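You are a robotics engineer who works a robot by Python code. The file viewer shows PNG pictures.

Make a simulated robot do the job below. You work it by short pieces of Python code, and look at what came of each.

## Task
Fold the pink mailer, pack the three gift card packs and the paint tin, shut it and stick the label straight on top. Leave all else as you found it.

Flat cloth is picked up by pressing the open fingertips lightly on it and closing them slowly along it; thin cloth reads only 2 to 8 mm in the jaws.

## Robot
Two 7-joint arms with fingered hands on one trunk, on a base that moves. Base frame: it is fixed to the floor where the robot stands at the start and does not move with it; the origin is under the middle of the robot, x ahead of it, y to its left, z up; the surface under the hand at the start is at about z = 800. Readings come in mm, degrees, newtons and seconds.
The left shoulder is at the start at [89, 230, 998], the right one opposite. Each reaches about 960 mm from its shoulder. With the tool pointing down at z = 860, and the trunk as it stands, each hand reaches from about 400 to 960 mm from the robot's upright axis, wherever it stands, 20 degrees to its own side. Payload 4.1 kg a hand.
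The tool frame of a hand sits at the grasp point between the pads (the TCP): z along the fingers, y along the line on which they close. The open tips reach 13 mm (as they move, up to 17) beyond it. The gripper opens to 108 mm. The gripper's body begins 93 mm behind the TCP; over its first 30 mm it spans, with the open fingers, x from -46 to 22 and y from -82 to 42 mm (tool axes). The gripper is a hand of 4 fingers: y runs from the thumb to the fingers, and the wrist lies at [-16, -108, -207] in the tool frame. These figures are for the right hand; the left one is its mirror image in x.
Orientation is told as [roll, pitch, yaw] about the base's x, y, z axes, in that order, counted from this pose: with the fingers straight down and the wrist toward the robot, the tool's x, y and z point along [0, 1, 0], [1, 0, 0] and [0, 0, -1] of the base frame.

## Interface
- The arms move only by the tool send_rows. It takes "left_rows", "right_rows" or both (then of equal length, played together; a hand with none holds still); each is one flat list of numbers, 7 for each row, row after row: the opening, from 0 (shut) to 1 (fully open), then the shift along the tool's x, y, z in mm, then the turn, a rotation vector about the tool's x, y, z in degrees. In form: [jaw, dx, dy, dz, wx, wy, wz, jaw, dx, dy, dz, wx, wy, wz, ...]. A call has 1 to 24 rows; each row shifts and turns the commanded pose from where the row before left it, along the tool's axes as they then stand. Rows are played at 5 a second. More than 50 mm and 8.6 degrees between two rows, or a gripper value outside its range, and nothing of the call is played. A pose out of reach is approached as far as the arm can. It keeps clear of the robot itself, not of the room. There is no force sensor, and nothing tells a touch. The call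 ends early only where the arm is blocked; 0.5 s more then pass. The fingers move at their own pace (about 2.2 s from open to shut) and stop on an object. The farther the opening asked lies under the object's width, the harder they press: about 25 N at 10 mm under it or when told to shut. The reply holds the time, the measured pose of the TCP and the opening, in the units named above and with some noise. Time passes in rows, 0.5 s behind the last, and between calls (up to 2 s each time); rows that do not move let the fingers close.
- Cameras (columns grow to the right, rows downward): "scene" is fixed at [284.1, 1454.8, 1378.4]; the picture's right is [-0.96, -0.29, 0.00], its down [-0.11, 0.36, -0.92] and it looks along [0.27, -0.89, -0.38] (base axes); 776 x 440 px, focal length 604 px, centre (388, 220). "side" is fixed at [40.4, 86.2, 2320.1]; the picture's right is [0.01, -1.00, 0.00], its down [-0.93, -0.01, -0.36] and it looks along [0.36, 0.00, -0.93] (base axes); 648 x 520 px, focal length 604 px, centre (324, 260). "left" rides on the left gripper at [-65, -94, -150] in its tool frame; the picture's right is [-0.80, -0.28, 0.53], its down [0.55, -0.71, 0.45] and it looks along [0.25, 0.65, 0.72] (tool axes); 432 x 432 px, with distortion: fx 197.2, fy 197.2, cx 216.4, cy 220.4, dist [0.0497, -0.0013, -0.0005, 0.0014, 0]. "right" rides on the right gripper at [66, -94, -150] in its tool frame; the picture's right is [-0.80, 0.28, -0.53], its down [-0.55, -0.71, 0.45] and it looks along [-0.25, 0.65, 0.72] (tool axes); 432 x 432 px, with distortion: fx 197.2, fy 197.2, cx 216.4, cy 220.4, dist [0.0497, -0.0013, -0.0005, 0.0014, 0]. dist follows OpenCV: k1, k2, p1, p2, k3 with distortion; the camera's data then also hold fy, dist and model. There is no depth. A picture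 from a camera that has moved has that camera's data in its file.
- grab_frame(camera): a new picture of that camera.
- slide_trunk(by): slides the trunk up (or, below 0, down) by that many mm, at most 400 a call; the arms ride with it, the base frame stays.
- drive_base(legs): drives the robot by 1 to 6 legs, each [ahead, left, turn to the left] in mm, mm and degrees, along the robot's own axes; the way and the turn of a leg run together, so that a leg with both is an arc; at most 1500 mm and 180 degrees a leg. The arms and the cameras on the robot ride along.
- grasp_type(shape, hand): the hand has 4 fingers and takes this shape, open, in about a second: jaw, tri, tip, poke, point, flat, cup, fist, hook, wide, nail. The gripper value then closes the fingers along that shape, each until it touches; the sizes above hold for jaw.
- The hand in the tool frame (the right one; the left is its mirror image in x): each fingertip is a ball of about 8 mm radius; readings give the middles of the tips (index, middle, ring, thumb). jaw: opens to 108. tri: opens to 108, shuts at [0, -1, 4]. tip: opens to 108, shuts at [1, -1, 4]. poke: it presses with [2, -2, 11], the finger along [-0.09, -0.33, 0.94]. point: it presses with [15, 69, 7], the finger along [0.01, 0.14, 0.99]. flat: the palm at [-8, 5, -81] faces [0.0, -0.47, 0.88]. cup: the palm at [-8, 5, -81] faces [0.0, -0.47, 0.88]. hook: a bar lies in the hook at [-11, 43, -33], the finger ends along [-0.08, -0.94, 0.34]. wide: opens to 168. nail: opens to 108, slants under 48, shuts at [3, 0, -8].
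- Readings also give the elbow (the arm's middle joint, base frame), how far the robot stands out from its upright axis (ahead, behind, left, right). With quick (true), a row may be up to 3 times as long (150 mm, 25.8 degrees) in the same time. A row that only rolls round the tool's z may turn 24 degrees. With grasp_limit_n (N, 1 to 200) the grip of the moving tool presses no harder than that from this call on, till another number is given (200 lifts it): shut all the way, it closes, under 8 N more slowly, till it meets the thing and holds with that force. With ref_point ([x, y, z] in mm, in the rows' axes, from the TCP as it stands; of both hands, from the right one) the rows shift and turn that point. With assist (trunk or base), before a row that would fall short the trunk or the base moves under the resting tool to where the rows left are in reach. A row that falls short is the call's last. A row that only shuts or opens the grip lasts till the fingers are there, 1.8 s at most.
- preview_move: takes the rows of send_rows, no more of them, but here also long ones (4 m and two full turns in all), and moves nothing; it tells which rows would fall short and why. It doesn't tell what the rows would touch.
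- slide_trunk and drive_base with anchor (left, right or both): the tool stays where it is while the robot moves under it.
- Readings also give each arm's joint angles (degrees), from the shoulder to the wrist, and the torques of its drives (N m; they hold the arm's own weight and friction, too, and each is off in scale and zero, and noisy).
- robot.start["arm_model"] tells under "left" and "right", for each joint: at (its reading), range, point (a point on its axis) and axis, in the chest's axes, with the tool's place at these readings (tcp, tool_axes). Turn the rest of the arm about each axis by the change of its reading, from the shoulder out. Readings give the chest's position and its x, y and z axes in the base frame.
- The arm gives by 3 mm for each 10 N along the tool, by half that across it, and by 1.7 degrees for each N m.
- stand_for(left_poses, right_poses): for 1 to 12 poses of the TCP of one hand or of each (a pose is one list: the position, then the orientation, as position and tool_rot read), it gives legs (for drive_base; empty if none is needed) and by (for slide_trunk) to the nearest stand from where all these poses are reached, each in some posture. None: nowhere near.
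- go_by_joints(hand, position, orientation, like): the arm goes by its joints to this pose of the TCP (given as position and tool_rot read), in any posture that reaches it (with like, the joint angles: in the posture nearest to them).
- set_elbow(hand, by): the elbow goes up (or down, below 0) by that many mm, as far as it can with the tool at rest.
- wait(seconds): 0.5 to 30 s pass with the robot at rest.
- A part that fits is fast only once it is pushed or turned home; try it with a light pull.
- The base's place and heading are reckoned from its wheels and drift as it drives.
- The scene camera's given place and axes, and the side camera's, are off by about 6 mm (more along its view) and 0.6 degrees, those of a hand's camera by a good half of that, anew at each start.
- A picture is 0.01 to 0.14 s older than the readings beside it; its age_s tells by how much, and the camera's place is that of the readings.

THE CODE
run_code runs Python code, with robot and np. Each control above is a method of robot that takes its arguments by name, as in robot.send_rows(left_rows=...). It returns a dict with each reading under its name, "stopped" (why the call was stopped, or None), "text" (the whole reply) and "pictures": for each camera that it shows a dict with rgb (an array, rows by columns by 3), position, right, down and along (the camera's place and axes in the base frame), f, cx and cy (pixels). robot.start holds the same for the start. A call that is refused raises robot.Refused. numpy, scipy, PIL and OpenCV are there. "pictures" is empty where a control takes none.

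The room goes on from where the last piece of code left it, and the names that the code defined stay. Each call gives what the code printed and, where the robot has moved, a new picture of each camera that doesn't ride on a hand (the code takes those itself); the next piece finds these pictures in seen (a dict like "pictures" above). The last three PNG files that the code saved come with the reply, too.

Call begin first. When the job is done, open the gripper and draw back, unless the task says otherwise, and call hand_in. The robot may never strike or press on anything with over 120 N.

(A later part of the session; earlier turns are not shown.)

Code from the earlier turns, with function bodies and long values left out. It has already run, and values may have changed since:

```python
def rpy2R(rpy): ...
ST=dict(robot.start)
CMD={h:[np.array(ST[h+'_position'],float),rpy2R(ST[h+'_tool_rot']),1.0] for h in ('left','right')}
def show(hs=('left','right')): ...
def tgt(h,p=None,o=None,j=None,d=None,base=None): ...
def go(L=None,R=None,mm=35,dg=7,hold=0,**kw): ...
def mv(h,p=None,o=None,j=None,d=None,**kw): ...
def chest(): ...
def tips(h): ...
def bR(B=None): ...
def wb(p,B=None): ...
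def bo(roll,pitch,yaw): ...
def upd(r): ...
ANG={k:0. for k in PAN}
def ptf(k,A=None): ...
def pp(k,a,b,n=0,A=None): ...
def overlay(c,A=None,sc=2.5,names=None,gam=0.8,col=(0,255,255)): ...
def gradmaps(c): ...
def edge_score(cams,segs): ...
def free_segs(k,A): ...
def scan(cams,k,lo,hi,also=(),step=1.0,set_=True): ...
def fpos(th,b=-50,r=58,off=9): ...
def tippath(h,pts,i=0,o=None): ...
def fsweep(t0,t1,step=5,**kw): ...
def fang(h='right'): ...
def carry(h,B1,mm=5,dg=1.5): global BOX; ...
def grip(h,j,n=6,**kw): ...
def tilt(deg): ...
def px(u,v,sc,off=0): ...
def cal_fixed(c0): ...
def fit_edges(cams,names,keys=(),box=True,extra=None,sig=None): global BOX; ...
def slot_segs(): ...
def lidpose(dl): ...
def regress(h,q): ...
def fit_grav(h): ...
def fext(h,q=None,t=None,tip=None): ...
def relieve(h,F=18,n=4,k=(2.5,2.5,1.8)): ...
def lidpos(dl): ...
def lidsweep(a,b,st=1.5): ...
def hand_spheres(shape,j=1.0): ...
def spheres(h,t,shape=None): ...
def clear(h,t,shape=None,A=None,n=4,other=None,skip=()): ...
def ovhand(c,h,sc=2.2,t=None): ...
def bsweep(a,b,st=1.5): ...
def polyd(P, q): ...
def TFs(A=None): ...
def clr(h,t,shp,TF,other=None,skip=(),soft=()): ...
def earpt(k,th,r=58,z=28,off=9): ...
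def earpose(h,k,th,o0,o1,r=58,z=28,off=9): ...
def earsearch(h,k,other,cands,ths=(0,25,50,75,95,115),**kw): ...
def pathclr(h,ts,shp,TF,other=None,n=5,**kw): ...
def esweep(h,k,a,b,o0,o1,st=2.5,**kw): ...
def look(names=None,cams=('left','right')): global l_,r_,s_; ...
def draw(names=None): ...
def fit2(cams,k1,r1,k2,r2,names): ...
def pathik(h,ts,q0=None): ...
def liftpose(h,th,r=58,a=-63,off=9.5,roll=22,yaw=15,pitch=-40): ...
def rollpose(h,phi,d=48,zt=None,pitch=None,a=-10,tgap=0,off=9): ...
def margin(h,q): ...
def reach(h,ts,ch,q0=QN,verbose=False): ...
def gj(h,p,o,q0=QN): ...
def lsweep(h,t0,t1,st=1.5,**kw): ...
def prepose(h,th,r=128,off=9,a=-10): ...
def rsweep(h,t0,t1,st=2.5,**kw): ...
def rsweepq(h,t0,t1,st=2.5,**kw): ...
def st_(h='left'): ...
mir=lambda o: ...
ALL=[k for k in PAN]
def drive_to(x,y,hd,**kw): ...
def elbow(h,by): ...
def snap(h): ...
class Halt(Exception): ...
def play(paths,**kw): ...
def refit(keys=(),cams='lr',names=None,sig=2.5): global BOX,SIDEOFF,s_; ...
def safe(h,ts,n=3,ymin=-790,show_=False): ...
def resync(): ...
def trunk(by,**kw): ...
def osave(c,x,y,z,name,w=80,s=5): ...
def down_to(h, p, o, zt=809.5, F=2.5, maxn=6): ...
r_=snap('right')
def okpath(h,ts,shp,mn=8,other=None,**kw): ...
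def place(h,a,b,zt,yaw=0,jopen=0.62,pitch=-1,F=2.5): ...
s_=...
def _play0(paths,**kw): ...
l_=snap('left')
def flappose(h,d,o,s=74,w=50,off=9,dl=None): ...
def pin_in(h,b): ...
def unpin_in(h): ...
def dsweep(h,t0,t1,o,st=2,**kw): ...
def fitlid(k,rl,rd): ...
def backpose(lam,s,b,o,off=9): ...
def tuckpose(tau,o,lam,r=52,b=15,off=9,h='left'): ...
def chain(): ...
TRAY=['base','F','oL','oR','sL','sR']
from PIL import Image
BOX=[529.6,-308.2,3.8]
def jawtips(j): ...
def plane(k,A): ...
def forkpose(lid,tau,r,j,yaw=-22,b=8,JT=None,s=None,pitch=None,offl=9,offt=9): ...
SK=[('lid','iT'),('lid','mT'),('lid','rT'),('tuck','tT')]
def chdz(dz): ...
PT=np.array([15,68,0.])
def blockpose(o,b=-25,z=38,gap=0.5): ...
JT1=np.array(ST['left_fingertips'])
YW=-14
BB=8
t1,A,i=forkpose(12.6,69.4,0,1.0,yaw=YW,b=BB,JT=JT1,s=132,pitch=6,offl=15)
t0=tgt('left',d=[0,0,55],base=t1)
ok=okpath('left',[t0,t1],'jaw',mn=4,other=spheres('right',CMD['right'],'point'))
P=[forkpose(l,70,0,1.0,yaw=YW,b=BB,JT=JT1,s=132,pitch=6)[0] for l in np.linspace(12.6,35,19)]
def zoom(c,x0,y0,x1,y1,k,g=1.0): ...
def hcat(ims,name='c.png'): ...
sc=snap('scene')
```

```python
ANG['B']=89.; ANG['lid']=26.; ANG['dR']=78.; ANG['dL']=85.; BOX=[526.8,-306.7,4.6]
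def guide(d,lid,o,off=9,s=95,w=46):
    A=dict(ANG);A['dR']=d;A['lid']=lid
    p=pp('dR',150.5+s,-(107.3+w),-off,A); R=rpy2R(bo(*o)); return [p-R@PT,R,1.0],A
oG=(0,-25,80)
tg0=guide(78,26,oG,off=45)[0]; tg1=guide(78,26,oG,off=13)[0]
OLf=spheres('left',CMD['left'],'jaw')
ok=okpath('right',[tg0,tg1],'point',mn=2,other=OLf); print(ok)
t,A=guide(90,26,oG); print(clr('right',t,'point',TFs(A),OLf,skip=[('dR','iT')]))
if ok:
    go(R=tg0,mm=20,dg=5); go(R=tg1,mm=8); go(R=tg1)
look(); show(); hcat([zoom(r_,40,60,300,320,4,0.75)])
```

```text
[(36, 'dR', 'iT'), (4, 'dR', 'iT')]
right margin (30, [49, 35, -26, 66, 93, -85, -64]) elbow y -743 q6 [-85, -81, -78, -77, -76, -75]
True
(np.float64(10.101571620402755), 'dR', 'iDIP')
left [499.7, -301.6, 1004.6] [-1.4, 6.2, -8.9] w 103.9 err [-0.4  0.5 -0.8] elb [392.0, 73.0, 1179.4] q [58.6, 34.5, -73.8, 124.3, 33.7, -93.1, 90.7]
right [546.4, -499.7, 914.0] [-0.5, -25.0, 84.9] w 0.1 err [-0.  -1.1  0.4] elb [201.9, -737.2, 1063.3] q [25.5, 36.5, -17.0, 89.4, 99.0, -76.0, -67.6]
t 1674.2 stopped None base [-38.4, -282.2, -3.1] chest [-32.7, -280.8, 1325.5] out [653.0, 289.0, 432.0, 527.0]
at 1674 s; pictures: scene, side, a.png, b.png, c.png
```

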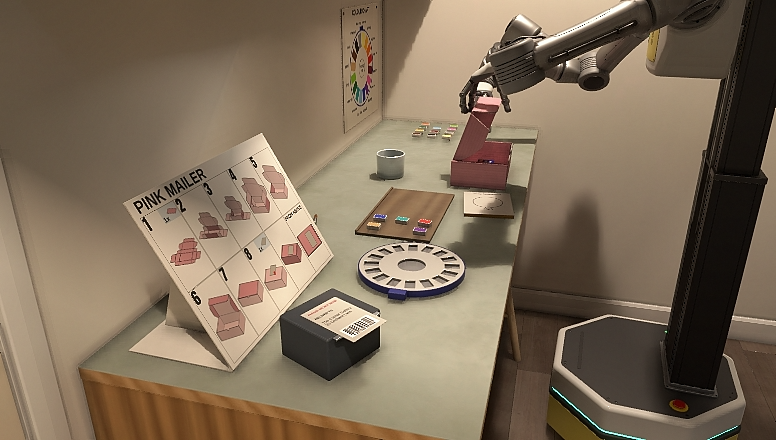

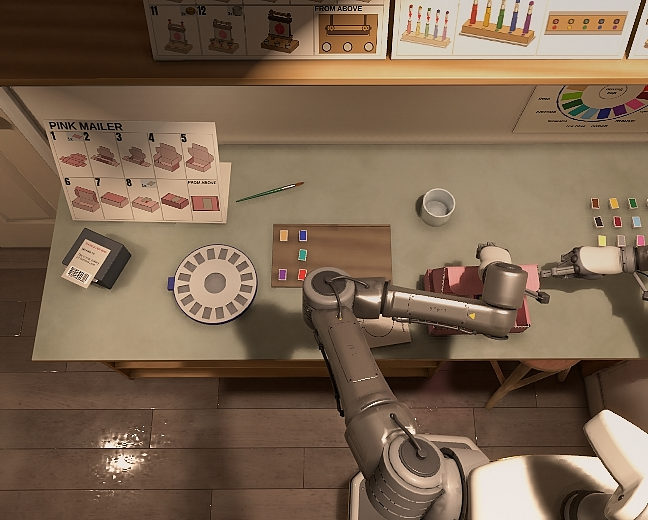

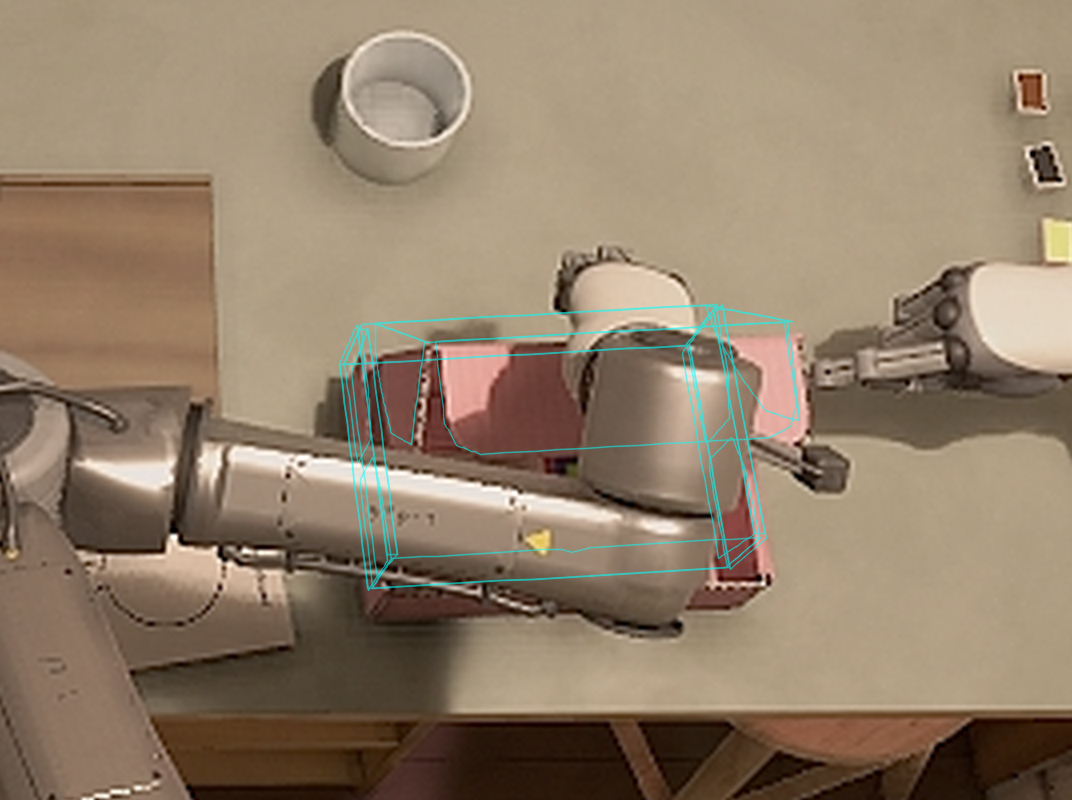

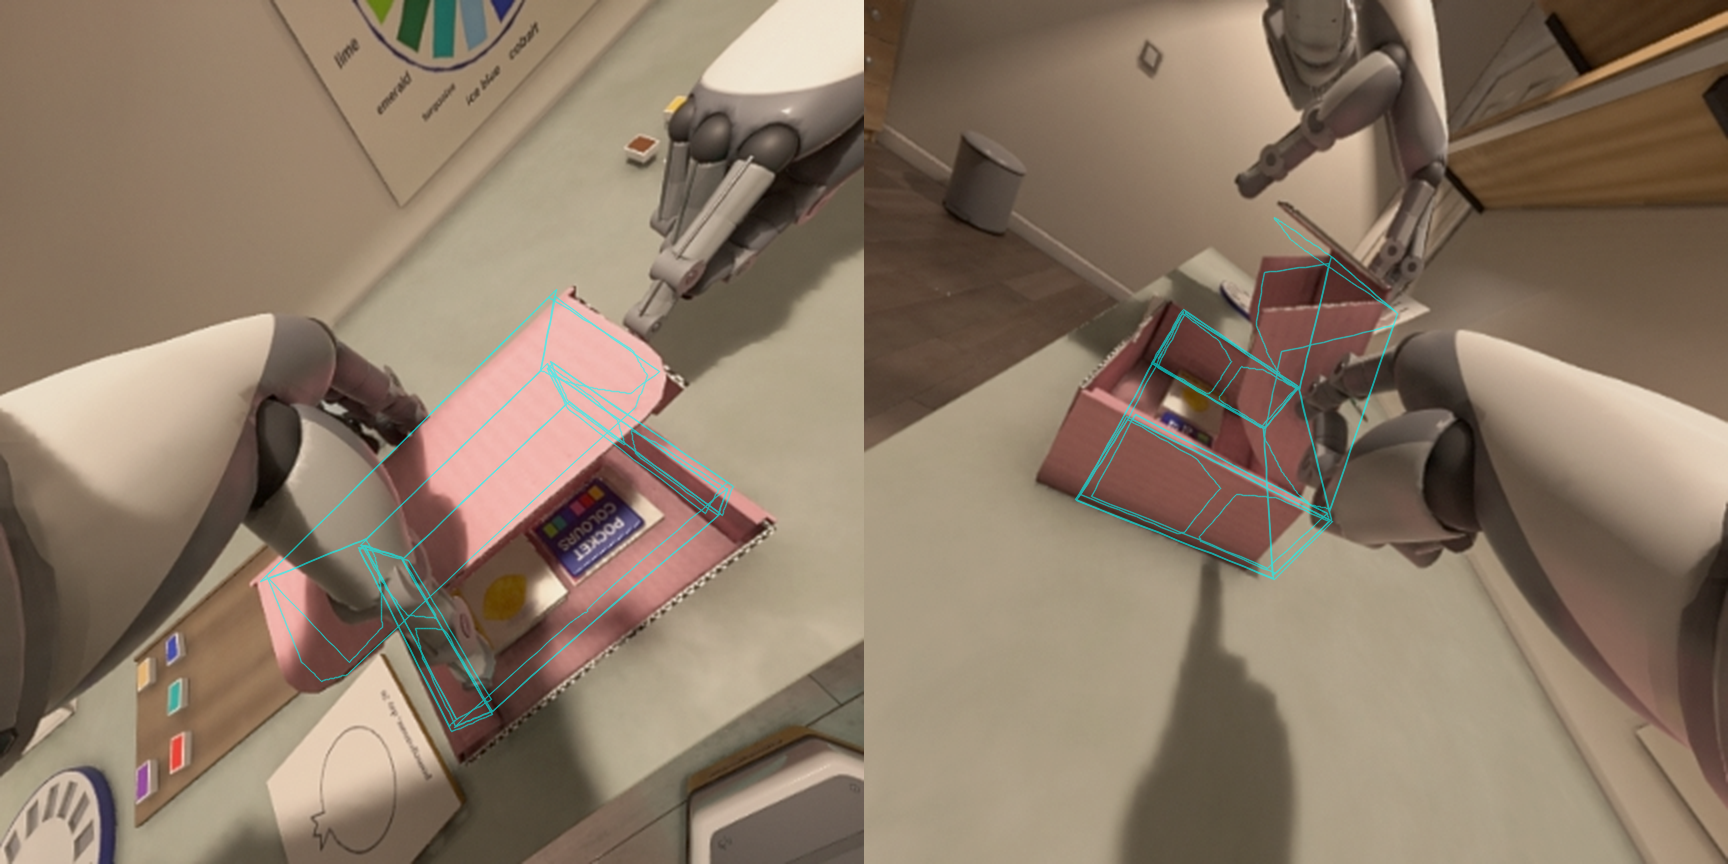

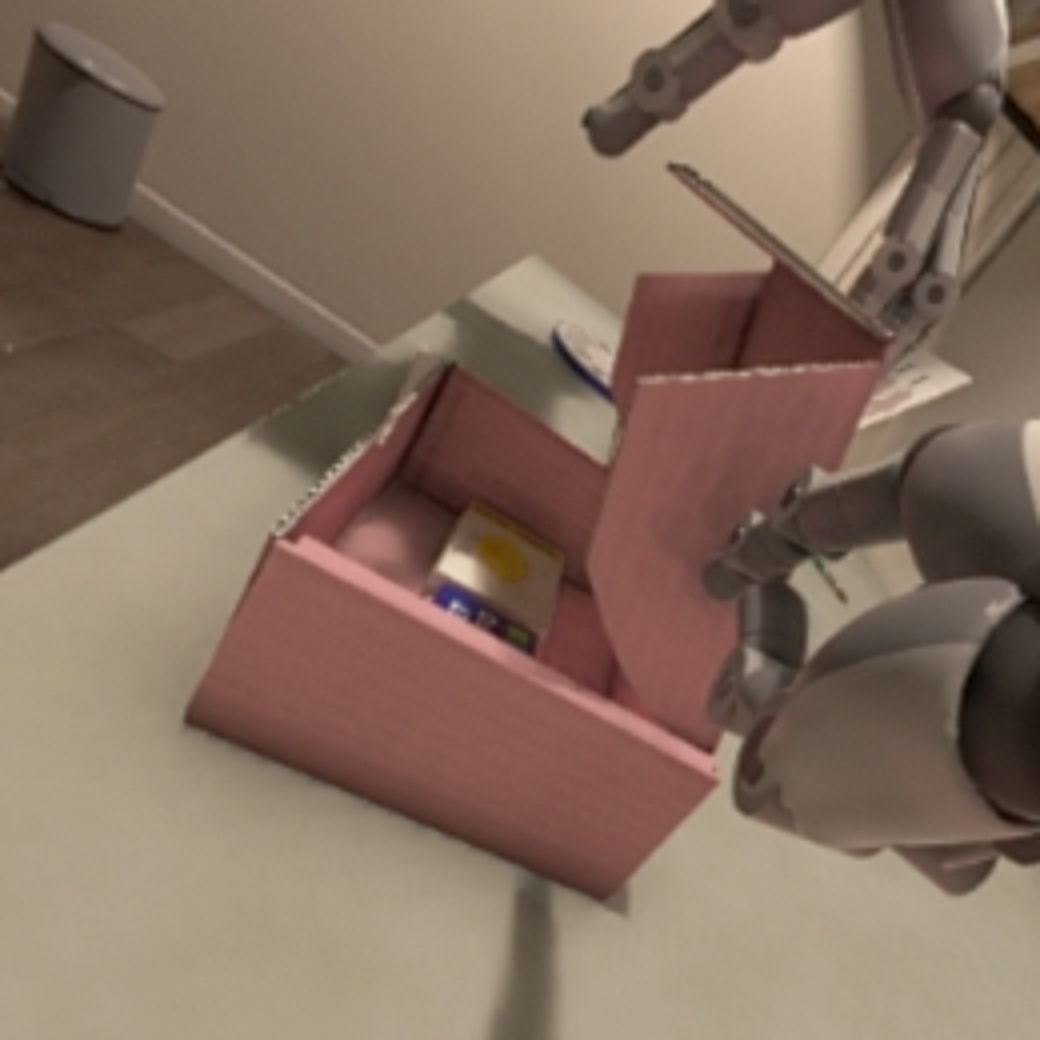

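```python
BOX=[503.,-308.,2.]; ANG['lid']=17; ANG['B']=88
fit_edges([s_,l_,r_],TRAY,box=True,sig=3); scan([s_,l_,r_],'lid',8,28,also=('tuck','dR','dL'))
fit_edges([s_,l_,r_],ALL,keys=('B','lid','tuck','dR','dL'),box=True,sig=1.2); draw()
print([wb(p).round(1) for p in tips('left')],wb(tips('right')[0]).round(1))
ch=chest(); q0=ST['left_joint angles']
for lid,tau,r in ((18,74,56),(24,78,53),(32,80,48),(42,80,47),(52,80,47),(58,90,46),(63,102,45),(68,102,43)):
    t,A,i=forkpose(lid,tau,r,0.5,yaw=-25,b=5); c=clr('left',t,'jaw',TFs(A),skip=SK); print(lid,tau,i,round(c[0]),c[1:],reach('left',[t],ch,q0,True))
```

```text
edgefit [ 504.9 -308.1    1.9] {} 5.23
lid [(21.0, 6.12)]
edgefit [ 504.3 -308.1    1.7] {'B': 88.3, 'lid': 21.0, 'tuck': 70.8, 'dR': 77.3, 'dL': 83.9} 4.87
[array([ 45.4, -11.4, 193.4]), array([ 57.4,   5.1, 193.5]), array([ 61.2,  21.9, 196.6]), array([-63.2,  25. , 208. ])] [  28.7 -129.4  142.7]
18 74 {'pitch': np.float64(-17.8), 's': [175.0, 175.0, 179.0], 'r': 55, 'dt': np.float64(9.3), 'th': [-18.0, 23.0, 227.0]} 17 ('tuck', 'iT') (15, [([60, 38, -84, 129, 7, -88, 84], [394, 90, 1192])])
24 78 {'pitch': np.float64(-23.8), 's': [170.0, 171.0, 175.0], 'r': 53, 'dt': np.float64(9.1), 'th': [-31.0, 23.0, 213.0]} 13 ('tuck', 'iT') (15, [([58, 36, -90, 129, -4, -91, 86], [389, 85, 1177])])
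32 80 {'pitch': np.float64(-12.0), 's': [148.0, 145.0, 147.0], 'r': 48, 'dt': np.float64(9.0), 'th': [-45.0, 23.0, 196.0]} 1 ('tuck', 'iT') (15, [([57, 37, -85, 129, 9, -87, 85], [385, 90, 1173])])
42 80 {'pitch': np.float64(-19.3), 's': [145.0, 142.0, 143.0], 'r': 47, 'dt': np.float64(9.0), 'th': [-63.0, 23.0, 173.0]} 2 ('tuck', 'iT') (15, [([55, 35, -93, 129, -5, -91, 88], [377, 83, 1152])])
52 80 {'pitch': np.float64(-29.3), 's': [145.0, 142.0, 143.0], 'r': 47, 'dt': np.float64(9.0), 'th': [-78.0, 23.0, 147.0]} 2 ('tuck', 'iT') (19, [([53, 32, -102, 125, -20, -95, 92], [370, 69, 1132])])
58 90 {'pitch': np.float64(-38.8), 's': [141.0, 138.0, 140.0], 'r': 46, 'dt': np.float64(9.0), 'th': [-79.0, 23.0, 124.0]} 5 ('tuck', 'iT') (16, [([53, 29, -110, 119, -31, -99, 97], [368, 53, 1121])])
63 102 {'pitch': np.float64(-43.5), 's': [131.0, 128.0, 130.0], 'r': 45, 'dt': np.float64(9.0), 'th': [-74.0, 23.0, 106.0]} 11 ('lid', 'iDIP') (15, [([53, 27, -114, 113, -36, -100, 100], [367, 42, 1116])])
68 102 {'pitch': np.float64(-43.3), 's': [126.0, 123.0, 124.0], 'r': 43, 'dt': np.float64(9.0), 'th': [-76.0, 23.0, 94.0]} 11 ('F', 'tT') (15, [([53, 26, -115, 112, -36, -100, 101], [365, 41, 1111])])
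at 1674 s; pictures: a.png, b.png
```

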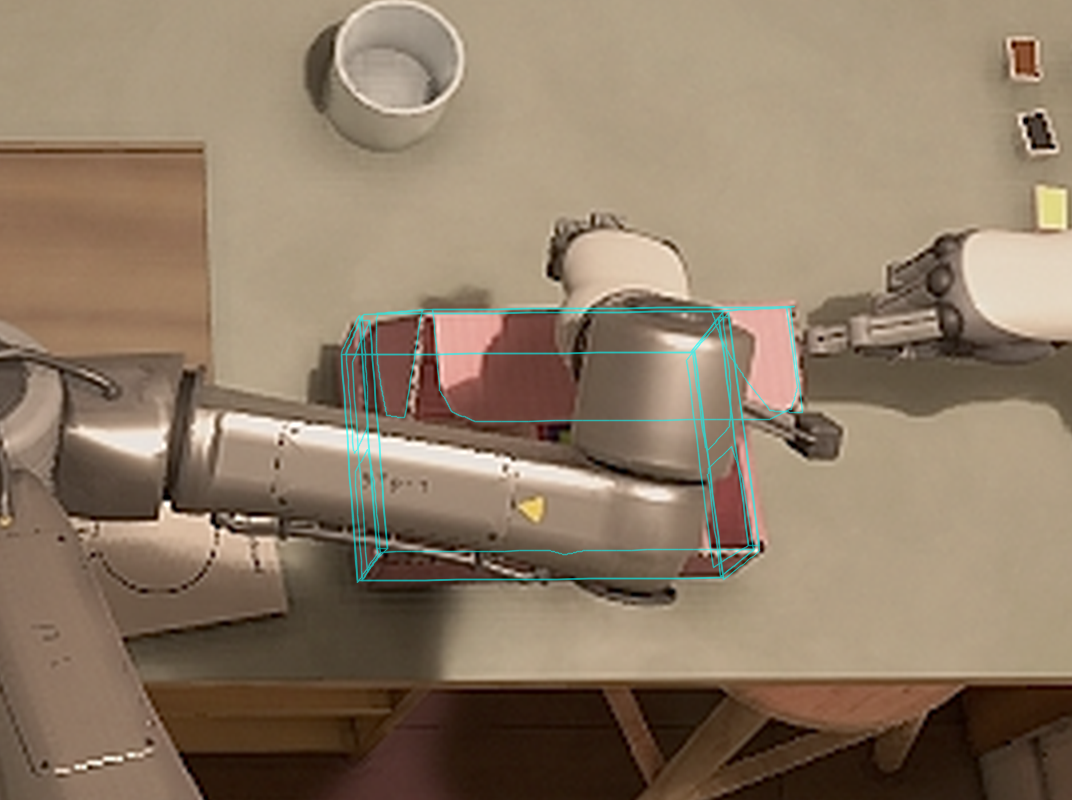

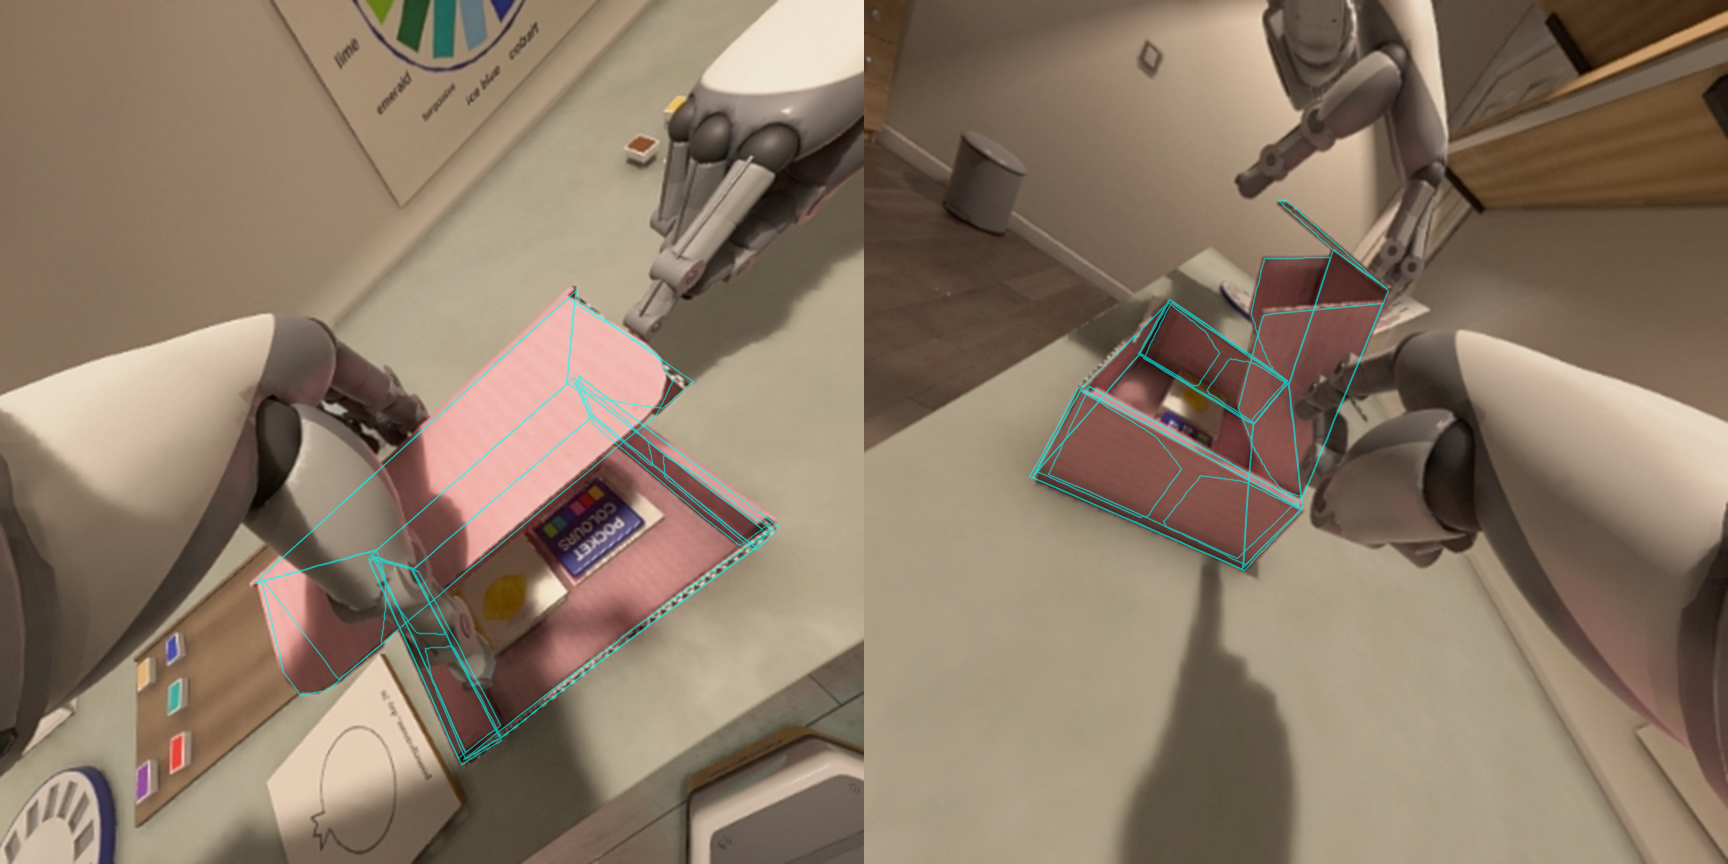

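```python
print(ST['left_fingertips'],ST['left_gripper_width'],CMD['left'][2],ST['left_shape'])
print(ST['text'][:1500] if 'text' in ST else ST.keys())
for j in (0.6,0.66):
  for lid,tau,r in ((21,74,56),(26,78,53),(32,80,50),(42,80,48),(52,80,47),(58,90,46),(63,102,45),(68,102,43)):
    t,A,i=forkpose(lid,tau,r,j,yaw=-22,b=5); c=clr('left',t,'jaw',TFs(A),skip=SK); print(j,lid,tau,i,round(c[0]),c[1:],reach('left',[t],ch,q0,True))
```

```text
[[-8.4, 53.1, 5.7], [9.9, 61.8, 4.2], [27.1, 62.1, 0.6], [7.4, -61.2, 3.0]] 103.9 1.0 jaw
time: 1674.2
left_position: [499.7, -301.6, 1004.6]
left_tool_rot: [-1.4, 6.2, -8.9]
left_gripper_width: 103.9
left_shape: jaw
left_fingertips: [[-8.4, 53.1, 5.7], [9.9, 61.8, 4.2], [27.1, 62.1, 0.6], [7.4, -61.2, 3.0]]
left_joint angles: [58.6, 34.5, -73.8, 124.3, 33.7, -93.1, 90.7]
left_joint torques: [22.7, 4.11, 9.83, 7.47, -2.06, 0.41, 0.18]
left_elbow: [392.0, 73.0, 1179.4]
right_position: [546.4, -499.7, 914.0]
right_tool_rot: [-0.5, -25.0, 84.9]
right_gripper_width: 0.1
right_shape: point
right_fingertips: [[15.3, 68.3, 0.1], [-10.0, -7.5, -61.4], [-26.9, -10.3, -69.0], [11.3, 33.8, -29.1]]
right_joint angles: [25.5, 36.5, -17.0, 89.4, 99.0, -76.0, -67.6]
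right_joint torques: [17.72, 10.29, 7.87, 5.23, 0.67, 0.2, -0.03]
right_elbow: [201.9, -737.2, 1063.3]
right joints allow a turn about the tool's z of: [160.0, -130.0]
trunk travel left (down, up): [-832.0, 108.0]
robot x, y, heading: [-38.4, -282.2, -3.1]
stands out: [653.0, 289.0, 432.0, 527.0]
chest position: [-32.7, -280.8, 1325.5]
chest axes: [[0.9986, -0.0524, -0.0042], [0.0524, 0.9986, 0.0008], [0.0042, -0.0011, 1.0]]
0.6 21 74 {'pitch': np.float64(9.7), 's': [139.0, 136.0, 136.0], 'r': 56, 'dt': np.float64(9.0), 'th': [-27.0, 24.0, 222.0]} 6 ('tuck', 'iT') (22, [([60, 38, -71, 122, 42, -83, 77], [399, 87, 1201])])
0.6 26 78 {'pitch': np.float64(6.8), 's': [133.0, 129.0, 129.0], 'r': 53, 'dt': np.float64(9.0), 'th': [-36.0, 24.0, 209.0]} 11 ('tuck', 'iT') (20, [([59, 37, -73, 124, 36, -83, 80], [395, 88, 1192])])
0.6 32 80 {'pitch': np.float64(4.2), 's': [127.0, 123.0, 122.0], 'r': 50, 'dt': np.float64(9.0), 'th': [-47.0, 24.0, 195.0]} 15 ('lid', 'iDIP') (19, [([58, 37, -76, 125, 31, -84, 82], [390, 89, 1182])])
0.6 42 80 {'pitch': np.float64(-3.1), 's': [124.0, 120.0, 119.0], 'r': 48, 'dt': np.float64(9.0), 'th': [-64.0, 24.0, 172.0]} 16 ('lid', 'iDIP') (17, [([55, 36, -83, 127, 17, -86, 86], [380, 88, 1161])])
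0.6 52 80 {'pitch': np.float64(-11.8), 's': [123.0, 118.0, 117.0], 'r': 47, 'dt': np.float64(9.0), 'th': [-78.0, 24.0, 147.0]} 16 ('lid', 'iDIP') (17, [([53, 34, -91, 127, 1, -89, 90], [369, 83, 1139])])
0.6 58 90 {'pitch': np.float64(-19.5), 's': [116.0, 112.0, 111.0], 'r': 46, 'dt': np.float64(9.0), 'th': [-79.0, 24.0, 124.0]} 15 ('lid', 'iDIP') (20, [([51, 33, -97, 124, -11, -90, 93], [362, 77, 1125])])
0.6 63 102 {'pitch': np.float64(-24.4), 's': [107.0, 102.0, 101.0], 'r': 45, 'dt': np.float64(9.0), 'th': [-74.0, 24.0, 106.0]} 16 ('lid', 'iDIP') (24, [([51, 31, -100, 120, -17, -90, 95], [359, 72, 1118])])
0.6 68 102 {'pitch': np.float64(-26.8), 's': [105.0, 100.0, 99.0], 'r': 43, 'dt': np.float64(9.0), 'th': [-76.0, 24.0, 94.0]} 10 ('F', 'tT') (24, [([50, 31, -103, 118, -21, -91, 97], [356, 68, 1112])])
0.66 21 74 {'pitch': np.float64(16.6), 's': [129.0, 125.0, 124.0], 'r': 56, 'dt': np.float64(9.0), 'th': [-27.0, 25.0, 222.0]} 15 ('tuck', 'iT') (26, [([60, 37, -68, 118, 51, -83, 74], [400, 82, 1200])])
0.66 26 78 {'pitch': np.float64(13.3), 's': [123.0, 118.0, 117.0], 'r': 53, 'dt': np.float64(9.0), 'th': [-36.0, 25.0, 209.0]} 15 ('lid', 'iDIP') (24, [([59, 37, -70, 120, 45, -82, 76], [396, 86, 1193])])
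0.66 32 80 {'pitch': np.float64(10.0), 's': [118.0, 113.0, 112.0], 'r': 50, 'dt': np.float64(9.0), 'th': [-47.0, 25.0, 195.0]} 16 ('lid', 'iDIP') (22, [([58, 37, -73, 122, 38, -82, 79], [391, 88, 1184])])
0.66 42 80 {'pitch': np.float64(2.2), 's': [115.0, 110.0, 109.0], 'r': 48, 'dt': np.float64(9.0), 'th': [-64.0, 25.0, 172.0]} 17 ('lid', 'iDIP') (18, [([56, 36, -80, 126, 24, -84, 84], [381, 89, 1166])])
0.66 52 80 {'pitch': np.float64(-6.7), 's': [114.0, 109.0, 107.0], 'r': 47, 'dt': np.float64(9.0), 'th': [-78.0, 25.0, 147.0]} 17 ('lid', 'iDIP') (18, [([53, 35, -87, 126, 8, -87, 88], [370, 86, 1144])])
0.66 58 90 {'pitch': np.float64(-14.1), 's': [108.0, 103.0, 101.0], 'r': 46, 'dt': np.float64(9.0), 'th': [-79.0, 25.0, 124.0]} 16 ('lid', 'iDIP') (20, [([51, 33, -93, 124, -4, -88, 91], [363, 82, 1129])])
0.66 63 102 {'pitch': np.float64(-19.0), 's': [98.0, 93.0, 91.0], 'r': 45, 'dt': np.float64(9.0), 'th': [-74.0, 25.0, 106.0]} 16 ('lid', 'iDIP') (24, [([50, 33, -97, 120, -11, -87, 93], [358, 78, 1120])])
0.66 68 102 {'pitch': np.float64(-21.9), 's': [96.0, 91.0, 89.0], 'r': 43, 'dt': np.float64(9.0), 'th': [-76.0, 25.0, 94.0]} 10 ('F', 'tT') (25, [([50, 32, -99, 119, -16, -88, 95], [355, 75, 1115])])
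at 1674 s; pictures: none, as the robot has not moved
```

```python
JTn=np.array(ST['left_fingertips'])
tA=forkpose(12,70,0,1.0,yaw=YW,b=3,JT=JTn,s=132,pitch=6,offl=13)[0]
go(L=tA,mm=4); go(L=tgt('left',d=[0,0,55]),mm=15)
JF=0.63
mv('left',j=JF,hold=4); mv('left',j=JF,hold=2)
look(); ANG['lid']=14; fit_edges([s_,l_,r_],TRAY,box=True,sig=2); scan([s_,l_,r_],'lid',8,24,also=('tuck','dR','dL')); fit_edges([s_,l_,r_],ALL,keys=('B','lid','tuck'),box=True,sig=1.2); draw()
JT2=np.array(ST['left_fingertips']); print(JT2,ST['left_gripper_width'])
t1,A,i=forkpose(ANG['lid'],ANG['tuck'],55,JF,yaw=-22,b=0,JT=JT2,offl=12,offt=12); print(i)
t0=tgt('left',d=bR()@np.array([10,0,45.]),base=t1)
print(okpath('left',[t0,t1],'jaw',mn=2,other=spheres('right',CMD['right'],'point')))
```

```text
edgefit [ 504.7 -308.     1.7] {} 6.36
lid [(15.0, 5.65)]
edgefit [ 505.1 -307.7    1.9] {'B': 88.8, 'lid': 14.6, 'tuck': 70.9} 5.16
[[ -8.4  41.1   4.7]
 [  9.6  41.4   3.4]
 [ 27.4  42.2   0. ]
 [  3.9 -42.6   3.1]] 69.1
{'pitch': np.float64(20.1), 's': [138.0, 136.0, 134.0], 'r': 55, 'dt': np.float64(12.0), 'th': [-9.0, 20.0, 238.0]}
[(35, 'lid', 'iT'), (2, 'tuck', 'tT')]
left margin (23, [66, 37, -66, 121, 50, -90, 81]) elbow y 0 q6 [-89, -87, -85, -84, -83, -83]
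True
at 1680 s; pictures: scene, side, a.png, b.png
```

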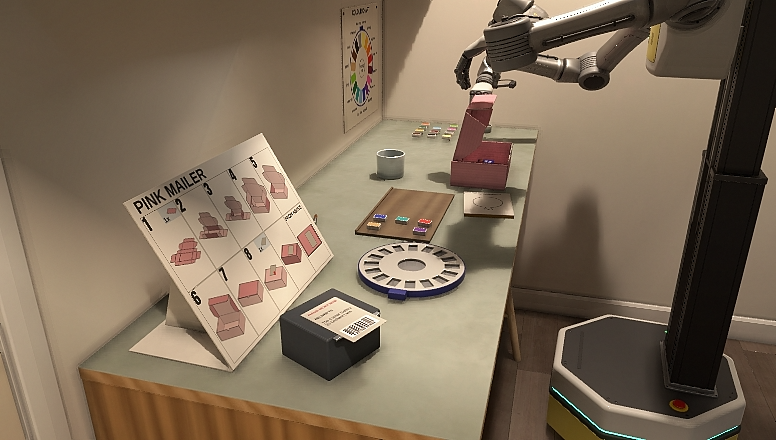

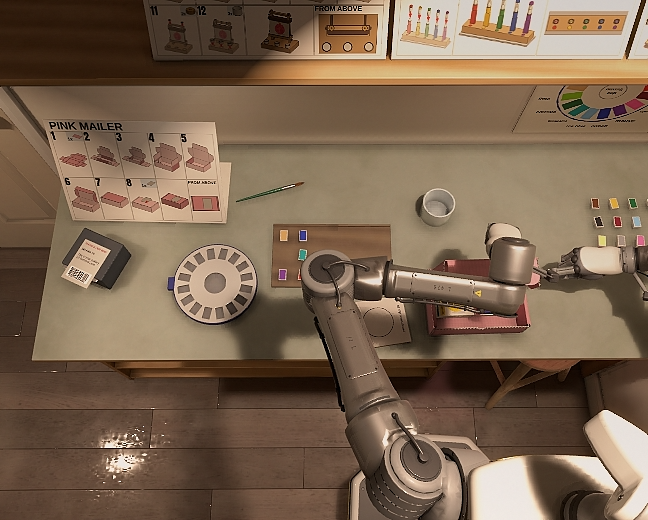

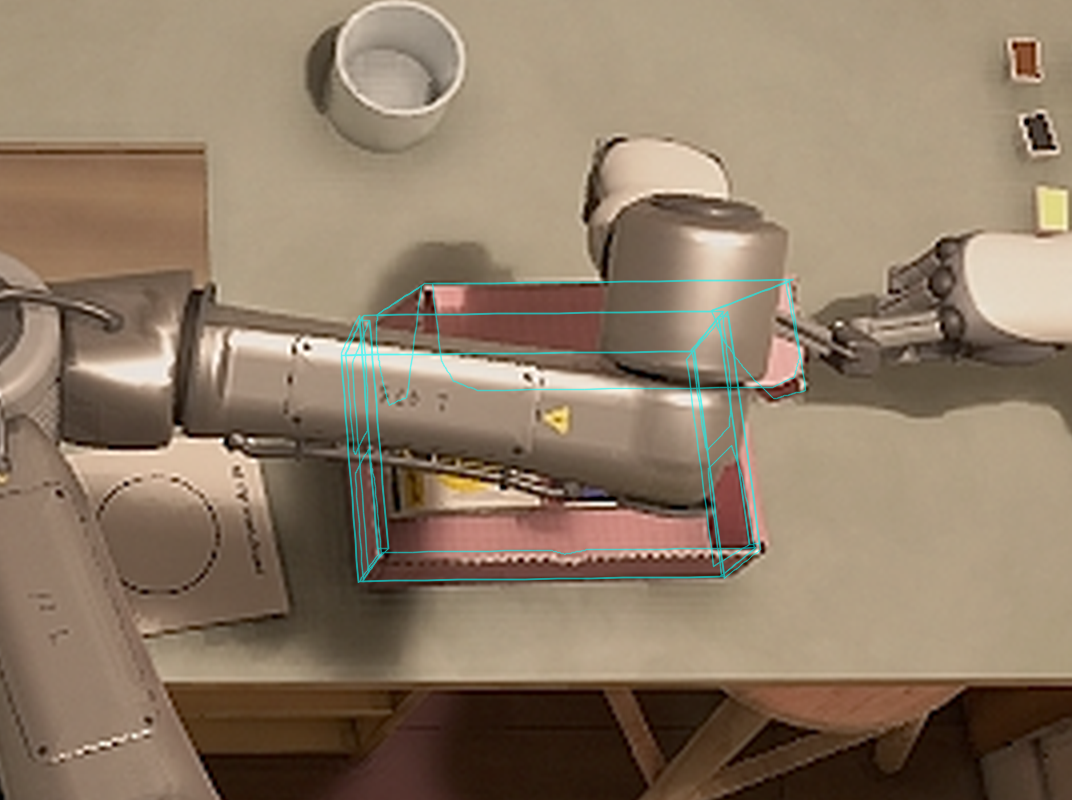

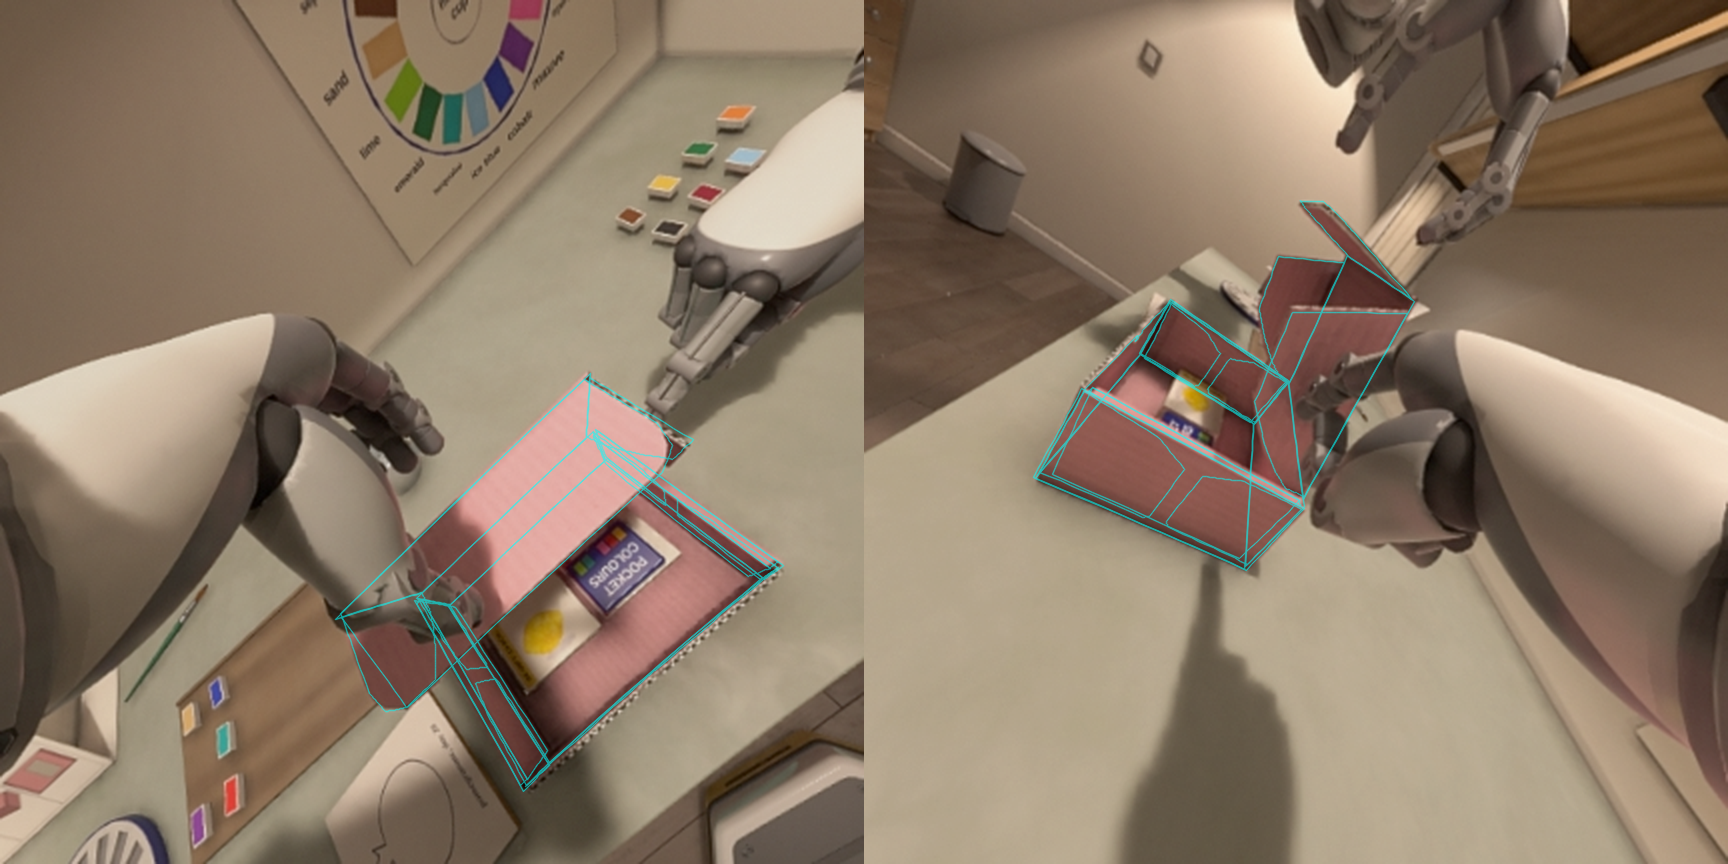

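```python
t1,A,i=forkpose(ANG['lid'],ANG['tuck'],52,JF,yaw=-22,b=0,JT=JT2,offl=12,offt=12); print(i)
t0=tgt('left',d=bR()@np.array([10,0,45.]),base=t1)
l0,t00=ANG['lid'],ANG['tuck']
go(L=t0,R=guide(78,l0,oG,off=12)[0],mm=15,dg=5); go(L=t1,mm=10); go(L=t1)
sched=[(l0+(19-l0)*u,t00+(82-t00)*u,52-u,78+11*u) for u in np.linspace(0,1,7)]+[(19+21*u,82,51-3*u,89) for u in np.linspace(0,1,15)[1:]]
PL=[forkpose(l,t,r,JF,yaw=-22,b=0,JT=JT2)[0] for l,t,r,d in sched]; PR=[guide(d,l,oG)[0] for l,t,r,d in sched]
print(min(clr('right',t,'point',TFs(dict(ANG,lid=l,dR=d)),spheres('left',tl_,'jaw'),skip=[('dR','iT')]) for t,tl_,(l,_,_,d) in zip(PR,PL,sched)))
play({'left':PL,'right':PR})
ANG.update(lid=40,tuck=82,dR=88)
look(); fit_edges([s_,l_,r_],TRAY,box=True,sig=2.5); scan([s_,l_,r_],'lid',28,50,also=('tuck','dR','dL')); fit_edges([s_,l_,r_],ALL,keys=('B','lid','tuck'),box=True,sig=1.2); draw(); show(); print(ST['left_fingertips'])
sc=snap('scene'); hcat([zoom(r_,60,110,250,300,5,0.75),zoom(sc,430,85,530,200,8,0.75)])
```

```text
{'pitch': np.float64(23.8), 's': [133.0, 130.0, 129.0], 'r': 52, 'dt': np.float64(12.0), 'th': [-6.0, 20.0, 238.0]}
right elbow [183.9, -702.5, 1026.6] [21.5, 29.2, -6.6, 94.6, 89.9, -83.5, -62.3]
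(np.float64(10.157557558777452), 'dR', 'iDIP')
edgefit [ 503.6 -308.2    1.7] {} 4.66
lid [(38.0, 4.43)]
edgefit [ 501.9 -306.9    1.4] {'B': 89.6, 'lid': 36.5, 'tuck': 83.8} 3.89
left [482.9, -307.6, 976.4] [-0.5, 0.9, -20.1] w 68.8 err [ 1.   0.9 -0.8] elb [373.4, 82.4, 1155.7] q [54.1, 35.1, -77.9, 125.7, 22.6, -86.1, 82.4]
right [499.4, -488.7, 890.4] [-0.4, -24.9, 82.1] w 0.1 err [ 0.6 -0.3 -0.3] elb [144.9, -698.6, 1006.0] q [14.9, 27.9, -7.1, 99.3, 87.3, -81.5, -63.9]
t 1690.1 stopped None base [-38.4, -282.2, -3.1] chest [-33.9, -279.5, 1325.4] out [600.0, 289.0, 447.0, 484.0]
[[-8.6, 40.9, 4.4], [9.6, 41.4, 3.4], [27.4, 42.2, 0.0], [5.0, -43.3, 3.1]]
at 1690 s; pictures: scene, side, a.png, b.png, c.png
```

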